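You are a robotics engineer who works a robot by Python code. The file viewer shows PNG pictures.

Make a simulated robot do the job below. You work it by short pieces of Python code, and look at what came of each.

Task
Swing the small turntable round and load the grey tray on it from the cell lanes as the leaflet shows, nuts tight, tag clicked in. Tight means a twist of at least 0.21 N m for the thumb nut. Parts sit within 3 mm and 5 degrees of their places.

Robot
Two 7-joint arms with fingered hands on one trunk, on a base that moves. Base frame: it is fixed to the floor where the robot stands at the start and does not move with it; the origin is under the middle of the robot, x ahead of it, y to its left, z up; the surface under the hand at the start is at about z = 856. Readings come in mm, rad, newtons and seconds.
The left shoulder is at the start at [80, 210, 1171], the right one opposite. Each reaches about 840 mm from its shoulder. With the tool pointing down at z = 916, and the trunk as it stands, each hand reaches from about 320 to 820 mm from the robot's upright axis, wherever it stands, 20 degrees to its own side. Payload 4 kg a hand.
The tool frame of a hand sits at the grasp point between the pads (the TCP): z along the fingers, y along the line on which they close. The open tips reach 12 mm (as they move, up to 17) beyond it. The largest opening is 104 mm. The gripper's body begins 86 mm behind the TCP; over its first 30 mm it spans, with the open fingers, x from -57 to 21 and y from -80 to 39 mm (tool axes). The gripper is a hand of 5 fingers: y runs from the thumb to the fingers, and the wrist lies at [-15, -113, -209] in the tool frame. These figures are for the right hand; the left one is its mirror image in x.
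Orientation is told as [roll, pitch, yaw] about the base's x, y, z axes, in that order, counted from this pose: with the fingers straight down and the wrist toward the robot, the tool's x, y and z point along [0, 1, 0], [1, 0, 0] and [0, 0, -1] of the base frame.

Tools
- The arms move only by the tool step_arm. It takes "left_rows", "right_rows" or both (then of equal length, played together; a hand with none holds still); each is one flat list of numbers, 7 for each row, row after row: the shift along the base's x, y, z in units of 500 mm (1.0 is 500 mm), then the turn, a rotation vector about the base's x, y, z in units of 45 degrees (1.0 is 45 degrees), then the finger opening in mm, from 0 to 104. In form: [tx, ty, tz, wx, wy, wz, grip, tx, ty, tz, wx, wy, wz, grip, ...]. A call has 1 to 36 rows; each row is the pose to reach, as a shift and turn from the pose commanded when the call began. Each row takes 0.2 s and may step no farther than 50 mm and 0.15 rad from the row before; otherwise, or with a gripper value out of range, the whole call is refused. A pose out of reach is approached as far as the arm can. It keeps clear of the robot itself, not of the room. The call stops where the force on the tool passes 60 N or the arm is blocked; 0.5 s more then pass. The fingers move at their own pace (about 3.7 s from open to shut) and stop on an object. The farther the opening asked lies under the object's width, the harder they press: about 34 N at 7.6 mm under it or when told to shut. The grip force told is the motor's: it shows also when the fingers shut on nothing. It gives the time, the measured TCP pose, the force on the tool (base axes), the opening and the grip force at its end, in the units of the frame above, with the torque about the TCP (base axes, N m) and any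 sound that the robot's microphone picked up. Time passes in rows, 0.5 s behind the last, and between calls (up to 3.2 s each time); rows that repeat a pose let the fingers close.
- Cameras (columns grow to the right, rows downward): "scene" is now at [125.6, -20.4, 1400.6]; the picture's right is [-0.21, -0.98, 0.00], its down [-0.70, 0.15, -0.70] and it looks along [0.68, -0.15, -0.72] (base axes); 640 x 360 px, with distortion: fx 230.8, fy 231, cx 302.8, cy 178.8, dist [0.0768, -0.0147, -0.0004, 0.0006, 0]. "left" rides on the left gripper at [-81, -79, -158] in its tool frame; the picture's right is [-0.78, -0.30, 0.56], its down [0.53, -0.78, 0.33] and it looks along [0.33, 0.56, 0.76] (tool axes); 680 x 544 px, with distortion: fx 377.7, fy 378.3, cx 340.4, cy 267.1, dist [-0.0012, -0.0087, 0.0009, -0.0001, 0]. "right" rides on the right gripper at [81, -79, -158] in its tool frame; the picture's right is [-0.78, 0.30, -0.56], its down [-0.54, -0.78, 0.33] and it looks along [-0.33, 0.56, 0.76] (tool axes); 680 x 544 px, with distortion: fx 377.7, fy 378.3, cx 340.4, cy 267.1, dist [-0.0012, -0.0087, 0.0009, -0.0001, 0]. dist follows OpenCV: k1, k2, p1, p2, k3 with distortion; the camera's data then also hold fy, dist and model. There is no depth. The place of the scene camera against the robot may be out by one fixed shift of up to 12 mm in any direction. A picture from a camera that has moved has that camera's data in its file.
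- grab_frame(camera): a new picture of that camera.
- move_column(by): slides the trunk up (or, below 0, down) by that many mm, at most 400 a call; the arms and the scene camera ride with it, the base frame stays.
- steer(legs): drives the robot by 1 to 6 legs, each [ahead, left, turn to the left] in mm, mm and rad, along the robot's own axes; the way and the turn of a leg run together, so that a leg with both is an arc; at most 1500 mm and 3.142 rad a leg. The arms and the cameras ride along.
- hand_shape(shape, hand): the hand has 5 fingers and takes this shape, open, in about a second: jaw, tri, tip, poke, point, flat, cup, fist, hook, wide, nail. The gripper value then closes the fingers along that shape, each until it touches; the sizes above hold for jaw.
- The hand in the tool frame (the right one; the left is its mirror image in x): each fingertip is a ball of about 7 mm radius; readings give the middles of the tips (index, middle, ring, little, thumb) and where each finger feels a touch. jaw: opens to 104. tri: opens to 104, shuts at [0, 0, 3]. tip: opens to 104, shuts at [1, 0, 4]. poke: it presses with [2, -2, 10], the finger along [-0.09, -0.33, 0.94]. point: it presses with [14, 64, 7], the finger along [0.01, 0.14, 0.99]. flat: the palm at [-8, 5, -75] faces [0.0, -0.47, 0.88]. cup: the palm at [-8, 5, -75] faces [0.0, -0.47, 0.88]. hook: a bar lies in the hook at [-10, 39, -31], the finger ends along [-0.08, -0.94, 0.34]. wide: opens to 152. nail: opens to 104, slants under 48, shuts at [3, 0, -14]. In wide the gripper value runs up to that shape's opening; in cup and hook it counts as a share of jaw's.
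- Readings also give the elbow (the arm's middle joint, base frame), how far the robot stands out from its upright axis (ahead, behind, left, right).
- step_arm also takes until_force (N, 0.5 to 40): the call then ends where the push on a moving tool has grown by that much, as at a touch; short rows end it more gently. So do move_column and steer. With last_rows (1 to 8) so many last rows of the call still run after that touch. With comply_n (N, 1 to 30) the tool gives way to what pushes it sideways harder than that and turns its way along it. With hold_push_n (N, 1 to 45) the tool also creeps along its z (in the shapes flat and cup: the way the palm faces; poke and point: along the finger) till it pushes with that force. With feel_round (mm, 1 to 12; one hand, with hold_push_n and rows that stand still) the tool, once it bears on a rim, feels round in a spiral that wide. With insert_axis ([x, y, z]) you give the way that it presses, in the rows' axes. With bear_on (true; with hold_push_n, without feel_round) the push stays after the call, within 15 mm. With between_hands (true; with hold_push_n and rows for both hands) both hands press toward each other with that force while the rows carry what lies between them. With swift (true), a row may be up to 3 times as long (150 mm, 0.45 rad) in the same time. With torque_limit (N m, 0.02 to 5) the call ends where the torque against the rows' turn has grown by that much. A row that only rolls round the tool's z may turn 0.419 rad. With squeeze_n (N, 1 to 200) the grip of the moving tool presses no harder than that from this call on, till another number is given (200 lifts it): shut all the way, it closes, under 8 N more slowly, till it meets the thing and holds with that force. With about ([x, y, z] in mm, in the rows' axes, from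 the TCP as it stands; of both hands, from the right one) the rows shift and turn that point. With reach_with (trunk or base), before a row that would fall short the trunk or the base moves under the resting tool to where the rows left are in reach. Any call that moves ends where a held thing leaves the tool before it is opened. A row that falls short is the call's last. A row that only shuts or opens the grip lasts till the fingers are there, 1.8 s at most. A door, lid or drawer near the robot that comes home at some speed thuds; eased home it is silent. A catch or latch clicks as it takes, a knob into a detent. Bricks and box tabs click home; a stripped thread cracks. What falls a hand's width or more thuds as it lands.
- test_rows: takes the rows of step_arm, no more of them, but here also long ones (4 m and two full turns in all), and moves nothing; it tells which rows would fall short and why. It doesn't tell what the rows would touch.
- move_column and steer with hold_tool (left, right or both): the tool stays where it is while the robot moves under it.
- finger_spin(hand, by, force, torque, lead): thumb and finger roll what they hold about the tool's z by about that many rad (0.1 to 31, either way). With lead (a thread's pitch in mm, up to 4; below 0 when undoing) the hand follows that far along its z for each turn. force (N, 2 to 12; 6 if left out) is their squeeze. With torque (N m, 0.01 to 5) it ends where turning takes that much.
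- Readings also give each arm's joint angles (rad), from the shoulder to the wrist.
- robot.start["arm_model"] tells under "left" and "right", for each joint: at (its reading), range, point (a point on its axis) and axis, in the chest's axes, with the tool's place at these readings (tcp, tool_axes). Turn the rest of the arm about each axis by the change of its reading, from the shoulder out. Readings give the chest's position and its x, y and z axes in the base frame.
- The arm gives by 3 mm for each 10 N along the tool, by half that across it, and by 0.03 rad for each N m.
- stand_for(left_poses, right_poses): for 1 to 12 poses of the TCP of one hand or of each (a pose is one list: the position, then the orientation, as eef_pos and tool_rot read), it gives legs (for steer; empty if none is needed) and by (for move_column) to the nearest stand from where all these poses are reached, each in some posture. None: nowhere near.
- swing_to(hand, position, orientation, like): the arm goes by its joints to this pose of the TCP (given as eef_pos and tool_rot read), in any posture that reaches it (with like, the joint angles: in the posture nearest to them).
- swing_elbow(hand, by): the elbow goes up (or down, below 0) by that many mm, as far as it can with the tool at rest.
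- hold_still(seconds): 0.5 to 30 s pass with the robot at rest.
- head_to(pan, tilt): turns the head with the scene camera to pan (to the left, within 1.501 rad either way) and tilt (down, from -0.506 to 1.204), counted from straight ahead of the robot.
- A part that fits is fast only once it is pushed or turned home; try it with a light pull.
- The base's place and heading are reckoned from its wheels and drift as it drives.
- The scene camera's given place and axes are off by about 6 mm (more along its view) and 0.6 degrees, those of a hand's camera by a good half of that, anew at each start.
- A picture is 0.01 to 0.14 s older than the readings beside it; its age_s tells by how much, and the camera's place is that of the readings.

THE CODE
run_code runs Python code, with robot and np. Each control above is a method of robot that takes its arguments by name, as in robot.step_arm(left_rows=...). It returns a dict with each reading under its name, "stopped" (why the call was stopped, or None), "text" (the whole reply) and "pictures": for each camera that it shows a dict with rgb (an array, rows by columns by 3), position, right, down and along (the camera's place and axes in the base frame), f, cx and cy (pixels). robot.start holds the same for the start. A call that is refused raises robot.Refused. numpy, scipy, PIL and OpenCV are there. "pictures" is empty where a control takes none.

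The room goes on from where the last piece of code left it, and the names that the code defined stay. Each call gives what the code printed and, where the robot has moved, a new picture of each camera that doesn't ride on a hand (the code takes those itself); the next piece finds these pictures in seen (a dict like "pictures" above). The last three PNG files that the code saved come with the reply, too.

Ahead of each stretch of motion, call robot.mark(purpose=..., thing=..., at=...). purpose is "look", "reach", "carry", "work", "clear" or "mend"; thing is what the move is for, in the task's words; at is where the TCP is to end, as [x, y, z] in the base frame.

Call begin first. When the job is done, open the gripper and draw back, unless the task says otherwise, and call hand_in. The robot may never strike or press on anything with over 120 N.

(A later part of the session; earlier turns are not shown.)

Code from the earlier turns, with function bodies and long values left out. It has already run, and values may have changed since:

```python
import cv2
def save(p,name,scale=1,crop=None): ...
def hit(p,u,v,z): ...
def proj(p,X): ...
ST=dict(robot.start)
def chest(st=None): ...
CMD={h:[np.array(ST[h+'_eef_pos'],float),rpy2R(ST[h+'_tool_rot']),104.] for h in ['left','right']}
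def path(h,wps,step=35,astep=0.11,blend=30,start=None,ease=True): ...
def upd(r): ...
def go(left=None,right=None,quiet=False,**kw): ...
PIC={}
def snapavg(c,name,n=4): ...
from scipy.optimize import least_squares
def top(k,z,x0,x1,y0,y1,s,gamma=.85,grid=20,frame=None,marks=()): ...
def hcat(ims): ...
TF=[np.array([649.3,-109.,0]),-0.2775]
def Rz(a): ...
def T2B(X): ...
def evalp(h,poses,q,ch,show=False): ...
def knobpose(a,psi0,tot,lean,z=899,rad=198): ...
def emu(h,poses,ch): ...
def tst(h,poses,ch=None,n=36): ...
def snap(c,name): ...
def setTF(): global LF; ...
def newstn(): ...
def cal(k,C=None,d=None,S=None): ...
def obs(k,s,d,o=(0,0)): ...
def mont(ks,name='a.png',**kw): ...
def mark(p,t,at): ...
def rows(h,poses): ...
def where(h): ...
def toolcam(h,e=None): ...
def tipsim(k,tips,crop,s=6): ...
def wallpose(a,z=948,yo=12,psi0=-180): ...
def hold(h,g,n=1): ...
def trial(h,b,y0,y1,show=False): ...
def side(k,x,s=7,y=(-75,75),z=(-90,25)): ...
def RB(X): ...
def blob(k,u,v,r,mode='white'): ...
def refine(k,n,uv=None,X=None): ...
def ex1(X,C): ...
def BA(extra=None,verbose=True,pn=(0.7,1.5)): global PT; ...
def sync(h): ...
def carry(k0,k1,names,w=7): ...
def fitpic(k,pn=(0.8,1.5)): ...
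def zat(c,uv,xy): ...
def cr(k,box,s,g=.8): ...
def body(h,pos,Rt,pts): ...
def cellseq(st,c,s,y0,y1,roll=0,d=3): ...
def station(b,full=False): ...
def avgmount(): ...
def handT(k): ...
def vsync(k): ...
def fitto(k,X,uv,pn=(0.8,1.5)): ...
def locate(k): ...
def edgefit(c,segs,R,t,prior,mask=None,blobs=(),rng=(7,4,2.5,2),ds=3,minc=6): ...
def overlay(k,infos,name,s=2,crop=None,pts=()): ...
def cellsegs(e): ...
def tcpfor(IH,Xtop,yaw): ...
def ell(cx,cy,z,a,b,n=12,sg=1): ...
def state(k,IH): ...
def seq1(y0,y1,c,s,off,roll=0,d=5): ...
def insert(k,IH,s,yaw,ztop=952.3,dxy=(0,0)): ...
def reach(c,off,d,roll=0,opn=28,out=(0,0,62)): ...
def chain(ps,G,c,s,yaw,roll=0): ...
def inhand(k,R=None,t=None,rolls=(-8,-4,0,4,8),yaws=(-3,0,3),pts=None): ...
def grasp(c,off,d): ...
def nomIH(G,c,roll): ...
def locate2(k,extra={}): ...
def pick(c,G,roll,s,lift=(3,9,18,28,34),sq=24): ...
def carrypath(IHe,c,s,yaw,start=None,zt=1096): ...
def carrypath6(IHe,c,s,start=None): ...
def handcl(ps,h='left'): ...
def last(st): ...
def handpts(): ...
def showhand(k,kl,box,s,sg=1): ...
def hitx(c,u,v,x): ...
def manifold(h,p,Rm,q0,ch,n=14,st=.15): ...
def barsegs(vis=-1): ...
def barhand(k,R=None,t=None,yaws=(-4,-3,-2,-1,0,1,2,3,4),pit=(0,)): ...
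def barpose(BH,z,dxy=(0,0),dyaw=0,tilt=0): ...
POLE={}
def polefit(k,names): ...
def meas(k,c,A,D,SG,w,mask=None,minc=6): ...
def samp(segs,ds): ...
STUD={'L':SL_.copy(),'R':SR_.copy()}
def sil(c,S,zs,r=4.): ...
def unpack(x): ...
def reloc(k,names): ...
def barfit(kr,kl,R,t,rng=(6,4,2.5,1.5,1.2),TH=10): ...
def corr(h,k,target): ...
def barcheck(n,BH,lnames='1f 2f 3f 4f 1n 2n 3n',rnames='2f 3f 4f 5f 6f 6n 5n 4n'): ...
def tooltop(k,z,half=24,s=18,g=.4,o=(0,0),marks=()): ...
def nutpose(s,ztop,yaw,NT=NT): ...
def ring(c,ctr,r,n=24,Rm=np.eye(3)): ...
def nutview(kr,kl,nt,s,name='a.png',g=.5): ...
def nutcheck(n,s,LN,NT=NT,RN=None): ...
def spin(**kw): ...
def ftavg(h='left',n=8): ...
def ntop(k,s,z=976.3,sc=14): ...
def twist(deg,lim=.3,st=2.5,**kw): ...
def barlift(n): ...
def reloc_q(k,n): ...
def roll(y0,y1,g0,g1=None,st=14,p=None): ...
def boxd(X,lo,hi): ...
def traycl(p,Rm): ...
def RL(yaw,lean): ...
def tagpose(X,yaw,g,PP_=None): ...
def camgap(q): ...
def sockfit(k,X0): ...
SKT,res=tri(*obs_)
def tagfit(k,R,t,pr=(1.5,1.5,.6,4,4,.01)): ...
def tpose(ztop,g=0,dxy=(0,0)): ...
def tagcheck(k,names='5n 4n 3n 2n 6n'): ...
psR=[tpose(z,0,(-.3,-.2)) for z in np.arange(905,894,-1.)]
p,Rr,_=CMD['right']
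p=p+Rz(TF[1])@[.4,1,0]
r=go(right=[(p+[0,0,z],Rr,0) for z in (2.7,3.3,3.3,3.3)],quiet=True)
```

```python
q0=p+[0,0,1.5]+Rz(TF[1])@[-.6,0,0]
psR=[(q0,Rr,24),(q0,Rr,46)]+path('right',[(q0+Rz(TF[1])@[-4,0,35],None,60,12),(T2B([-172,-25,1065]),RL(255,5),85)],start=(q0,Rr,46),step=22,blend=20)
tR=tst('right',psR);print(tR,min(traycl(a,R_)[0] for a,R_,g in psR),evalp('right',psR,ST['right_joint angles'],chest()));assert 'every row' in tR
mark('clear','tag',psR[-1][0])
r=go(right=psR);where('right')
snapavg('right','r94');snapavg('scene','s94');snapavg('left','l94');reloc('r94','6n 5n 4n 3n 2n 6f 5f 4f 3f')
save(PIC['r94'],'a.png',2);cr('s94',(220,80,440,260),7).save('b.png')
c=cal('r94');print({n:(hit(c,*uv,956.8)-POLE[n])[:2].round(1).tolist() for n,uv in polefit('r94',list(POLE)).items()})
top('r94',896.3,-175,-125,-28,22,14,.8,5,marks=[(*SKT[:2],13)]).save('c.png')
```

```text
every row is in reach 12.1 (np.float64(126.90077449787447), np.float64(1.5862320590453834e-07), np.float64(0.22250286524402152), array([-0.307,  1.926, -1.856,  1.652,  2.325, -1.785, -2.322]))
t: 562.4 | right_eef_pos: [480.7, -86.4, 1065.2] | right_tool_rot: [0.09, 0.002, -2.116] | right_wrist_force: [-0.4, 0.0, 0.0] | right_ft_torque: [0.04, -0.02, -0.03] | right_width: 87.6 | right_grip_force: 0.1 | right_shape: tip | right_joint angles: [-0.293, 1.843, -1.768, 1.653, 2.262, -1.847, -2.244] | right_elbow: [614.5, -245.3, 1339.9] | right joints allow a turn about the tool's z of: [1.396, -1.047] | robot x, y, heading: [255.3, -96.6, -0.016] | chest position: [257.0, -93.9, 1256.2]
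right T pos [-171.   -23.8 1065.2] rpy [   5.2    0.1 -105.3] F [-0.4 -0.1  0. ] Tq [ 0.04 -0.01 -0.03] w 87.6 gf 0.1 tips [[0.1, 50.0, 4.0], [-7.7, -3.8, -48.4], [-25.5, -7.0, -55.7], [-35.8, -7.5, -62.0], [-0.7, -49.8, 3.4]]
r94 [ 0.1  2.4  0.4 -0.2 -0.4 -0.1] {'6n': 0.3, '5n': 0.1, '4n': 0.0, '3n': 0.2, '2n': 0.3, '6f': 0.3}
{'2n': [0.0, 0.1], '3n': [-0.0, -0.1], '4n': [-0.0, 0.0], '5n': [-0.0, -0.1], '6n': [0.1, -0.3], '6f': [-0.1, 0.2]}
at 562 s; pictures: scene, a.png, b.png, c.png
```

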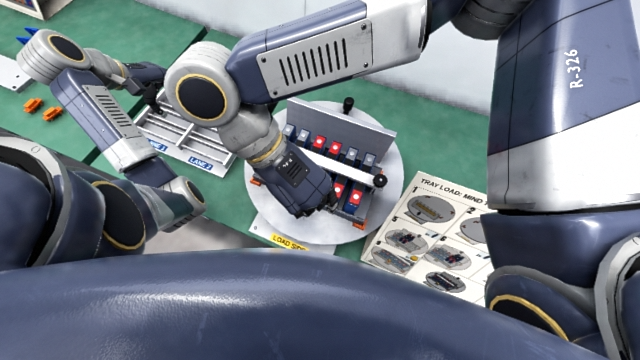

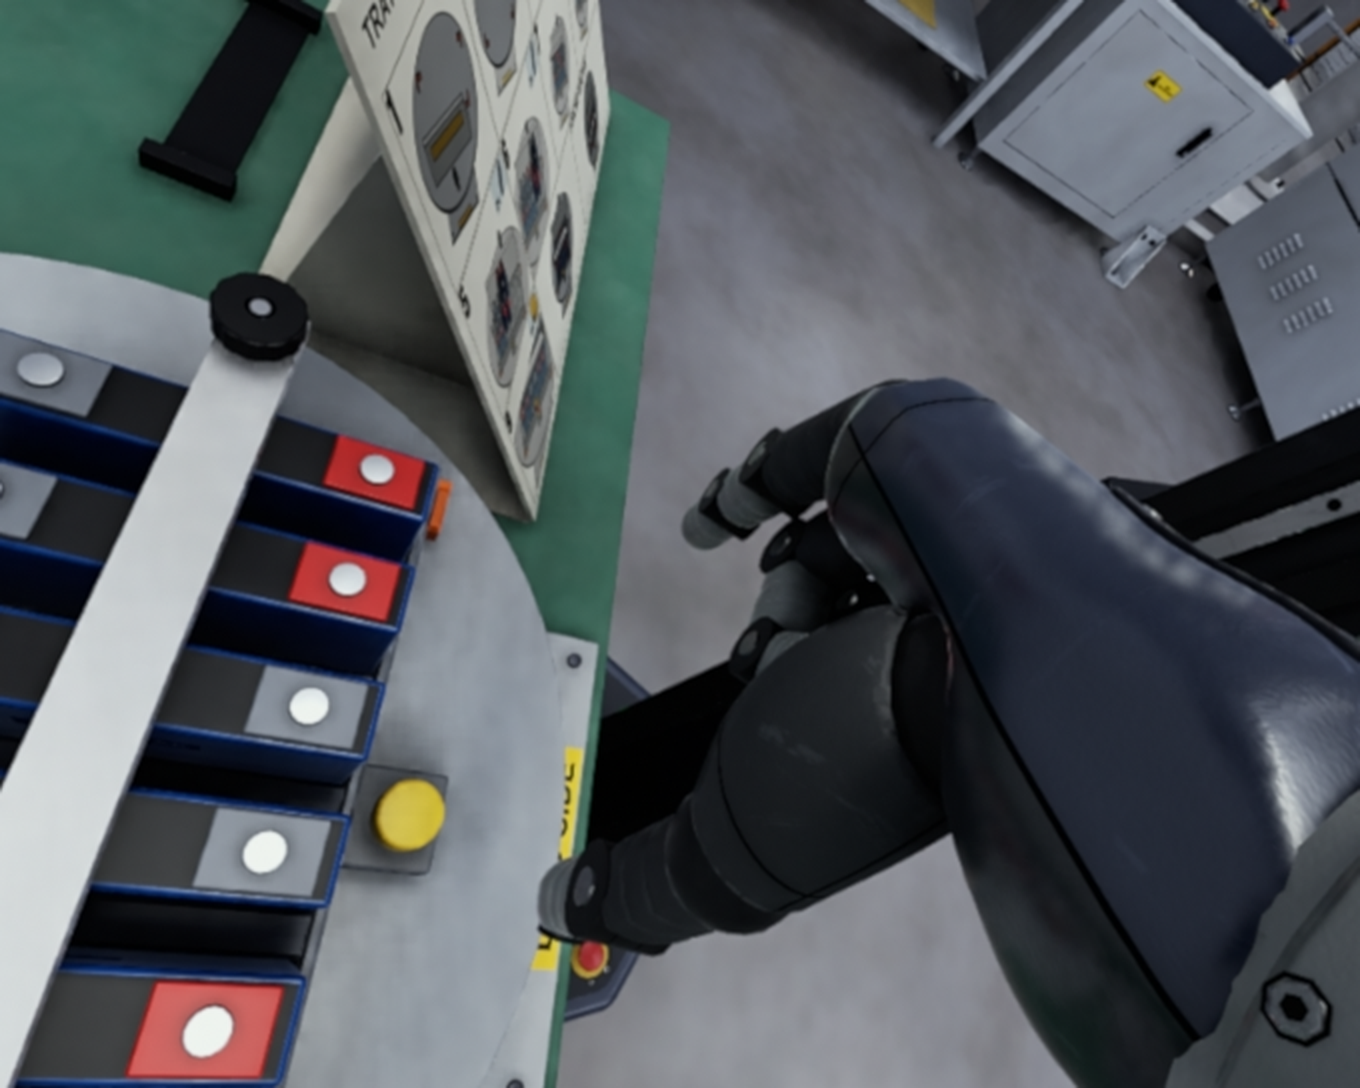

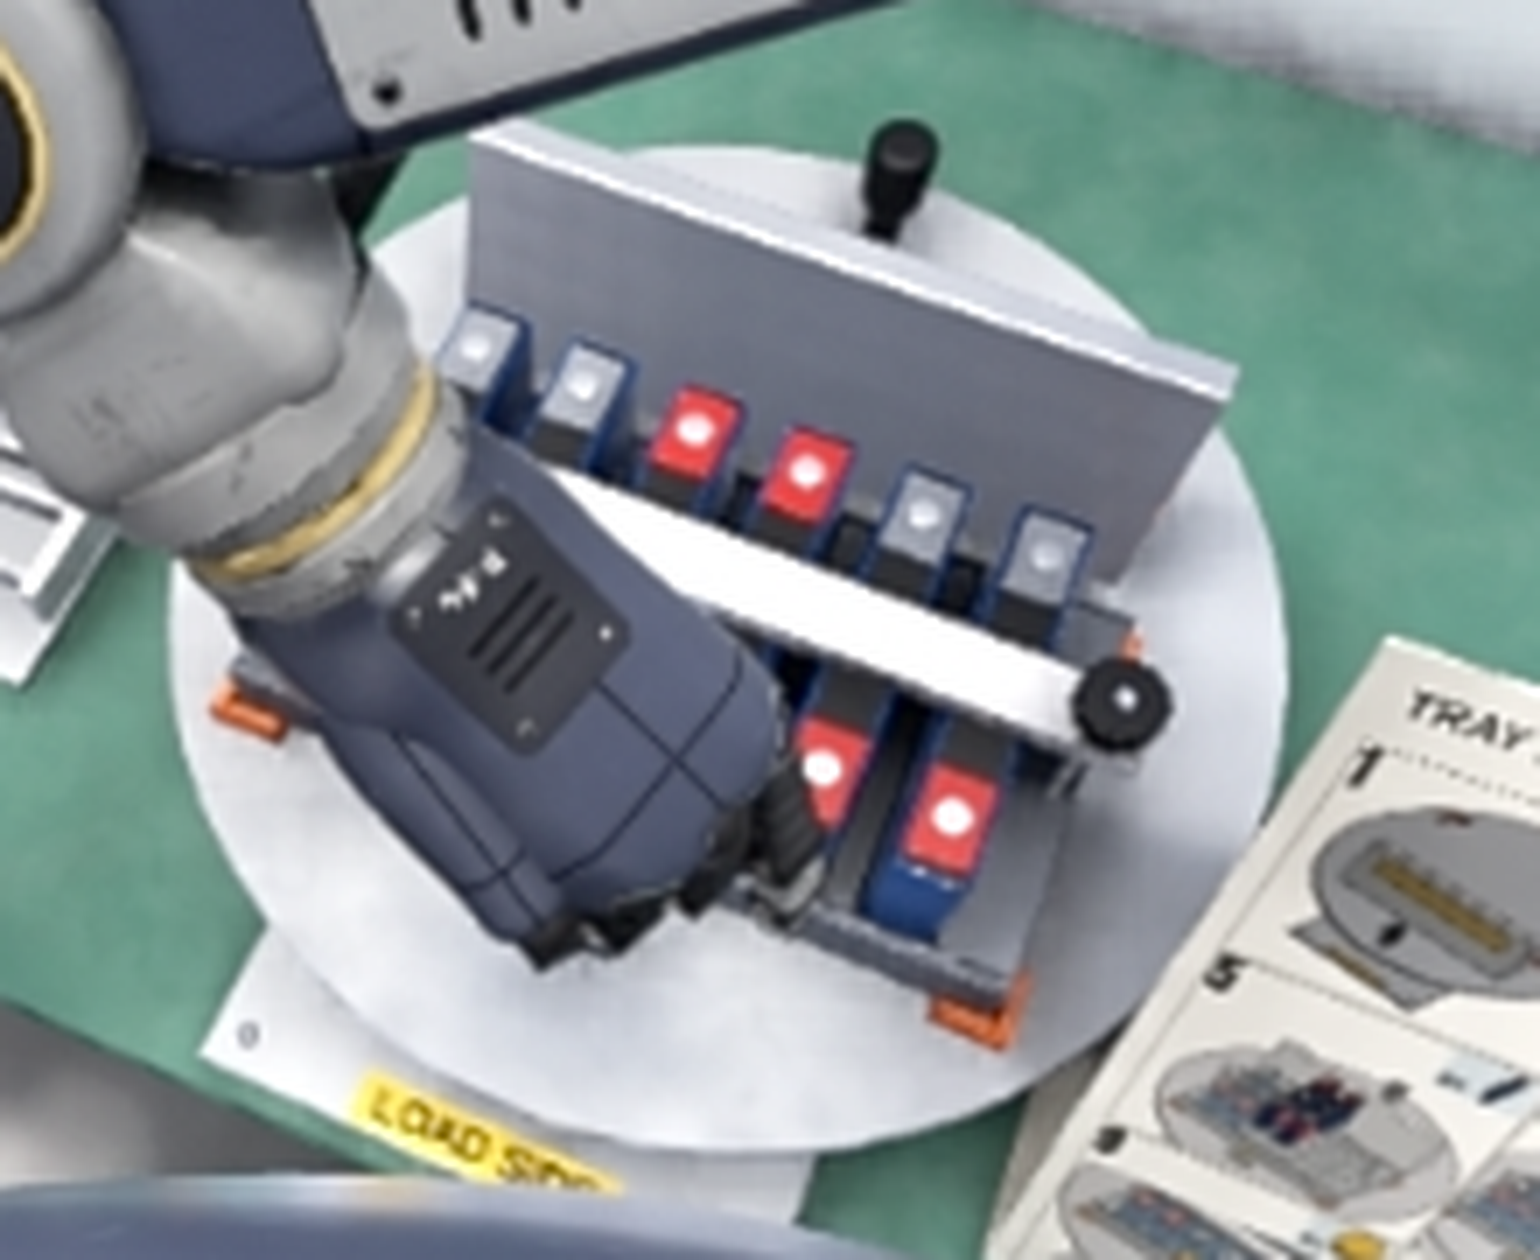

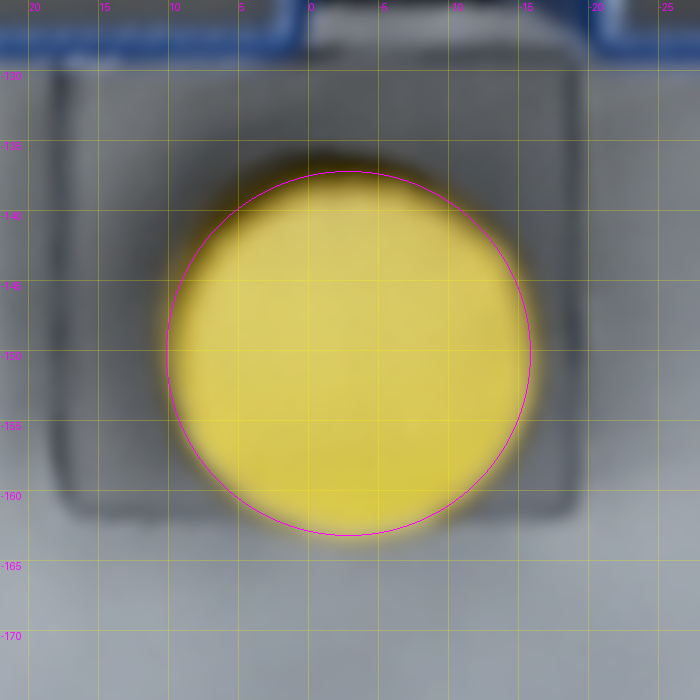

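```python
def lobes(k,s,z=976.6,ctr=None):
    c=cal(k);S_=STUD[s].copy();uv=proj(c,S_)[0];rr=3.4*378/((S_-c['position'])@c['along']);b=blob(k,*uv,rr,'white')
    if b: S_=hit(c,*b,978.2)
    v=(S_-c['position'])[:2];a0=np.arctan2(v[1],v[0]);th=a0+np.radians(np.arange(-85,86,1.));rs=np.arange(12.5,17,.05)
    X=np.array([[S_[0]+r_*np.cos(t),S_[1]+r_*np.sin(t),z] for t in th for r_ in rs]);U=proj(c,X).astype(np.float32).reshape(len(th),len(rs),2)
    I=cv2.remap((PIC[k]['rgb'].astype(np.float32)/255)**.8*255,U[...,0],U[...,1],cv2.INTER_CUBIC);g=np.linalg.norm(I[:,12:]-I[:,:-12],axis=2);R_=rs[g.argmax(1)+6];w=np.minimum(g.max(1),20)*(g.max(1)>5)
    out={}
    for n in (10,11,12,13,14,16):
        A=np.c_[th*0+1,np.cos(th),np.sin(th),np.cos(2*th),np.sin(2*th),np.cos(n*th),np.sin(n*th)];x_=least_squares(lambda x:(A@x-R_)*w/20/.15,np.r_[14.4,np.zeros(6)],loss='cauchy').x
        out[n]=(round(np.hypot(*x_[5:]),2),round(np.degrees(np.arctan2(x_[6],x_[5]))/n%(360/n),1))
    return {n:(float(a),float(b)) for n,(a,b) in out.items()}
for k in ('l76','l78','l79','r80','r88','r94'): print(k,lobes(k,'R'))
for k in ('l64','l65','l67','l80','l81','l82'): print(k,lobes(k,'L'))
hcat([ntop(k,'R',977.2,12) for k in ('r80','r88','r94')]).save('a.png')
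```

```text
l76 {10: (0.09, 32.8), 11: (0.19, 0.6), 12: (0.24, 6.3), 13: (0.21, 10.3), 14: (0.15, 14.1), 16: (0.13, 7.0)}
l78 {10: (0.1, 23.0), 11: (0.14, 31.9), 12: (0.21, 6.4), 13: (0.2, 11.7), 14: (0.06, 13.3), 16: (0.07, 6.8)}
l79 {10: (0.07, 8.9), 11: (0.15, 7.2), 12: (0.18, 6.1), 13: (0.14, 6.8), 14: (0.04, 10.7), 16: (0.12, 0.7)}
r80 {10: (0.1, 36.0), 11: (0.18, 2.4), 12: (0.26, 10.4), 13: (0.14, 15.1), 14: (0.12, 17.0), 16: (0.17, 1.0)}
r88 {10: (0.16, 4.3), 11: (0.15, 24.3), 12: (0.17, 11.2), 13: (0.18, 27.3), 14: (0.14, 14.9), 16: (0.07, 17.8)}
r94 {10: (0.1, 7.8), 11: (0.12, 11.6), 12: (0.24, 7.0), 13: (0.19, 0.4), 14: (0.08, 14.7), 16: (0.07, 21.5)}
l64 {10: (0.04, 23.5), 11: (0.22, 27.5), 12: (0.27, 29.5), 13: (0.21, 4.2), 14: (0.08, 15.4), 16: (0.07, 1.5)}
l65 {10: (0.24, 0.3), 11: (0.29, 28.8), 12: (0.32, 28.3), 13: (0.27, 3.5), 14: (0.17, 11.4), 16: (0.09, 3.1)}
l67 {10: (0.06, 21.4), 11: (0.22, 16.5), 12: (0.32, 14.7), 13: (0.28, 14.5), 14: (0.11, 13.2), 16: (0.17, 22.2)}
l80 {10: (0.12, 23.4), 11: (0.2, 15.2), 12: (0.28, 20.6), 13: (0.26, 24.9), 14: (0.17, 5.6), 16: (0.07, 2.8)}
l81 {10: (0.15, 24.2), 11: (0.18, 19.6), 12: (0.3, 20.6), 13: (0.2, 22.9), 14: (0.12, 24.0), 16: (0.09, 9.8)}
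l82 {10: (0.07, 19.2), 11: (0.17, 5.7), 12: (0.22, 5.5), 13: (0.19, 6.9), 14: (0.06, 10.9), 16: (0.02, 7.7)}
at 562 s; pictures: a.png
```

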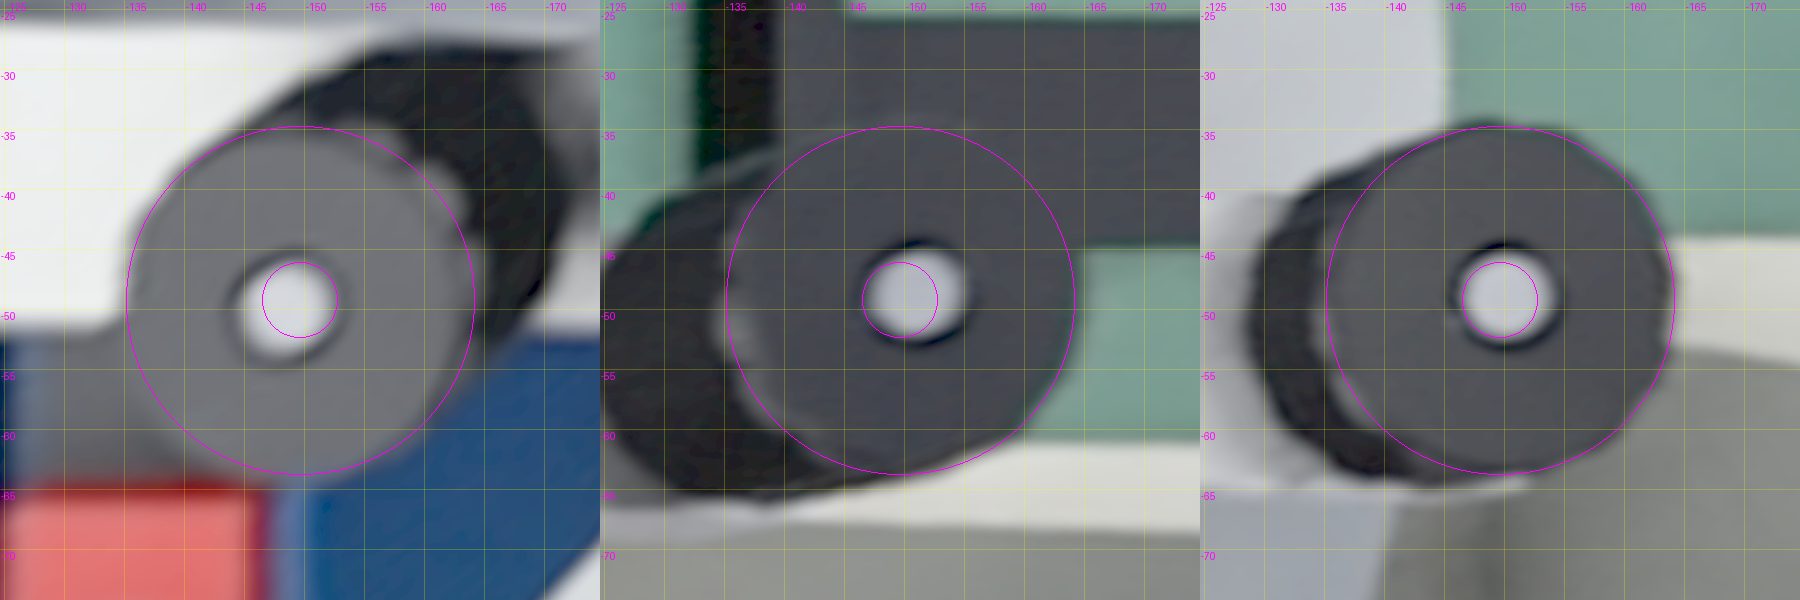

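```python
mark('clear','tray',CMD['right'][0]+[0,0,100])
r=robot.move_column(by=100);upd(r);print(r['stopped'],r.get('heard'));where('left');where('right')
snapavg('right','r95');snapavg('scene','s95');reloc('r95','6n 5n 4n 3n 2n 6f 5f 4f');save(PIC['r95'],'a.png',2)
c=cal('r95');print({n:(hit(c,*uv,956.8)-POLE[n])[:2].round(1).tolist() for n,uv in polefit('r95',list(POLE)).items()})
print('cell 1 vs map',{n:(hit(cal('l82'),*uv,956.8)-POLE[n])[:2].round(1).tolist() for n,uv in polefit('l82',['1n']).items()})
print('table yaw',np.degrees(np.arctan2(*(STUD['L']-STUD['R'])[[0,1]])).round(2))
```

```text
None None
left T pos [ -40.4  430.1 1044.4] rpy [ 0.1  0.1 -0.1] F [-0.1 -0.1  0.1] Tq [0.   0.02 0.01] w 59.0 gf 0.0 tips [[-9.6, 36.1, 3.3], [8.3, 36.4, 2.6], [25.0, -6.5, -54.1], [37.4, -7.7, -62.0], [0.3, -38.6, 3.1]]
right T pos [-171.4  -23.8 1163.2] rpy [   5.2    0.1 -105.3] F [ 0.4 -0.7 -0.3] Tq [ 0.01 -0.03  0.02] w 87.7 gf 0.0 tips [[0.1, 50.0, 4.0], [-7.7, -3.8, -48.4], [-25.5, -7.0, -55.7], [-35.8, -7.5, -62.0], [-0.7, -49.8, 3.4]]
r95 [ 0.   2.2  0.8 -1.   0.2 -0.7] {'6n': 0.3, '5n': 0.1, '4n': 0.1, '3n': 0.1, '2n': 0.4, '6f': 0.0, '5f': 0.1}
{'2n': [0.0, 0.2], '3n': [-0.0, -0.1], '4n': [-0.0, -0.1], '5n': [0.0, -0.1], '5f': [-0.1, 0.0], '6n': [0.2, -0.3], '6f': [-0.0, 0.0]}
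cell 1 vs map {'1n': [0.8, -1.0]}
table yaw 0.18
at 564 s; pictures: scene, a.png
```

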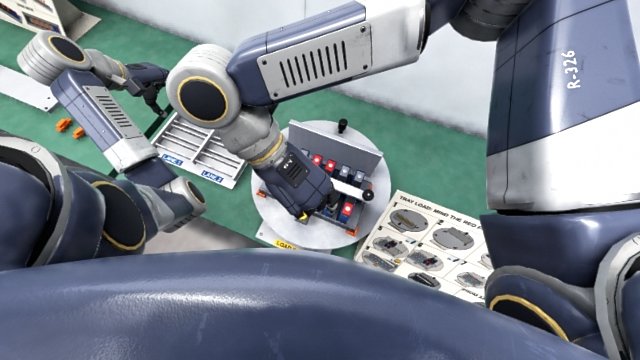

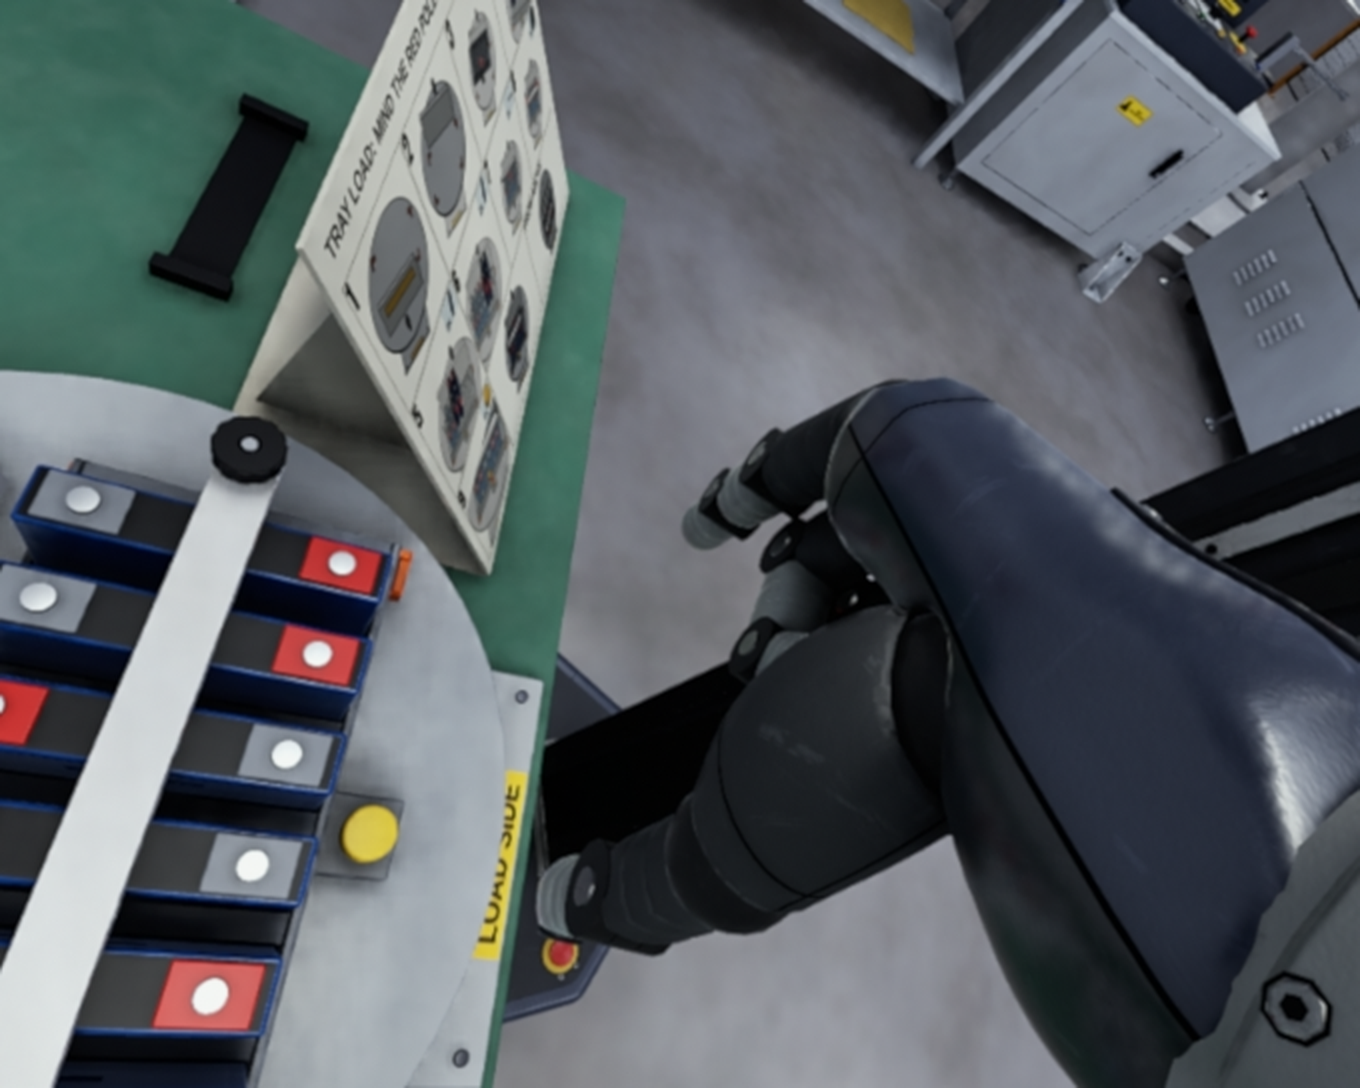

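Request:
hand_in()

```text
Handed in.
```

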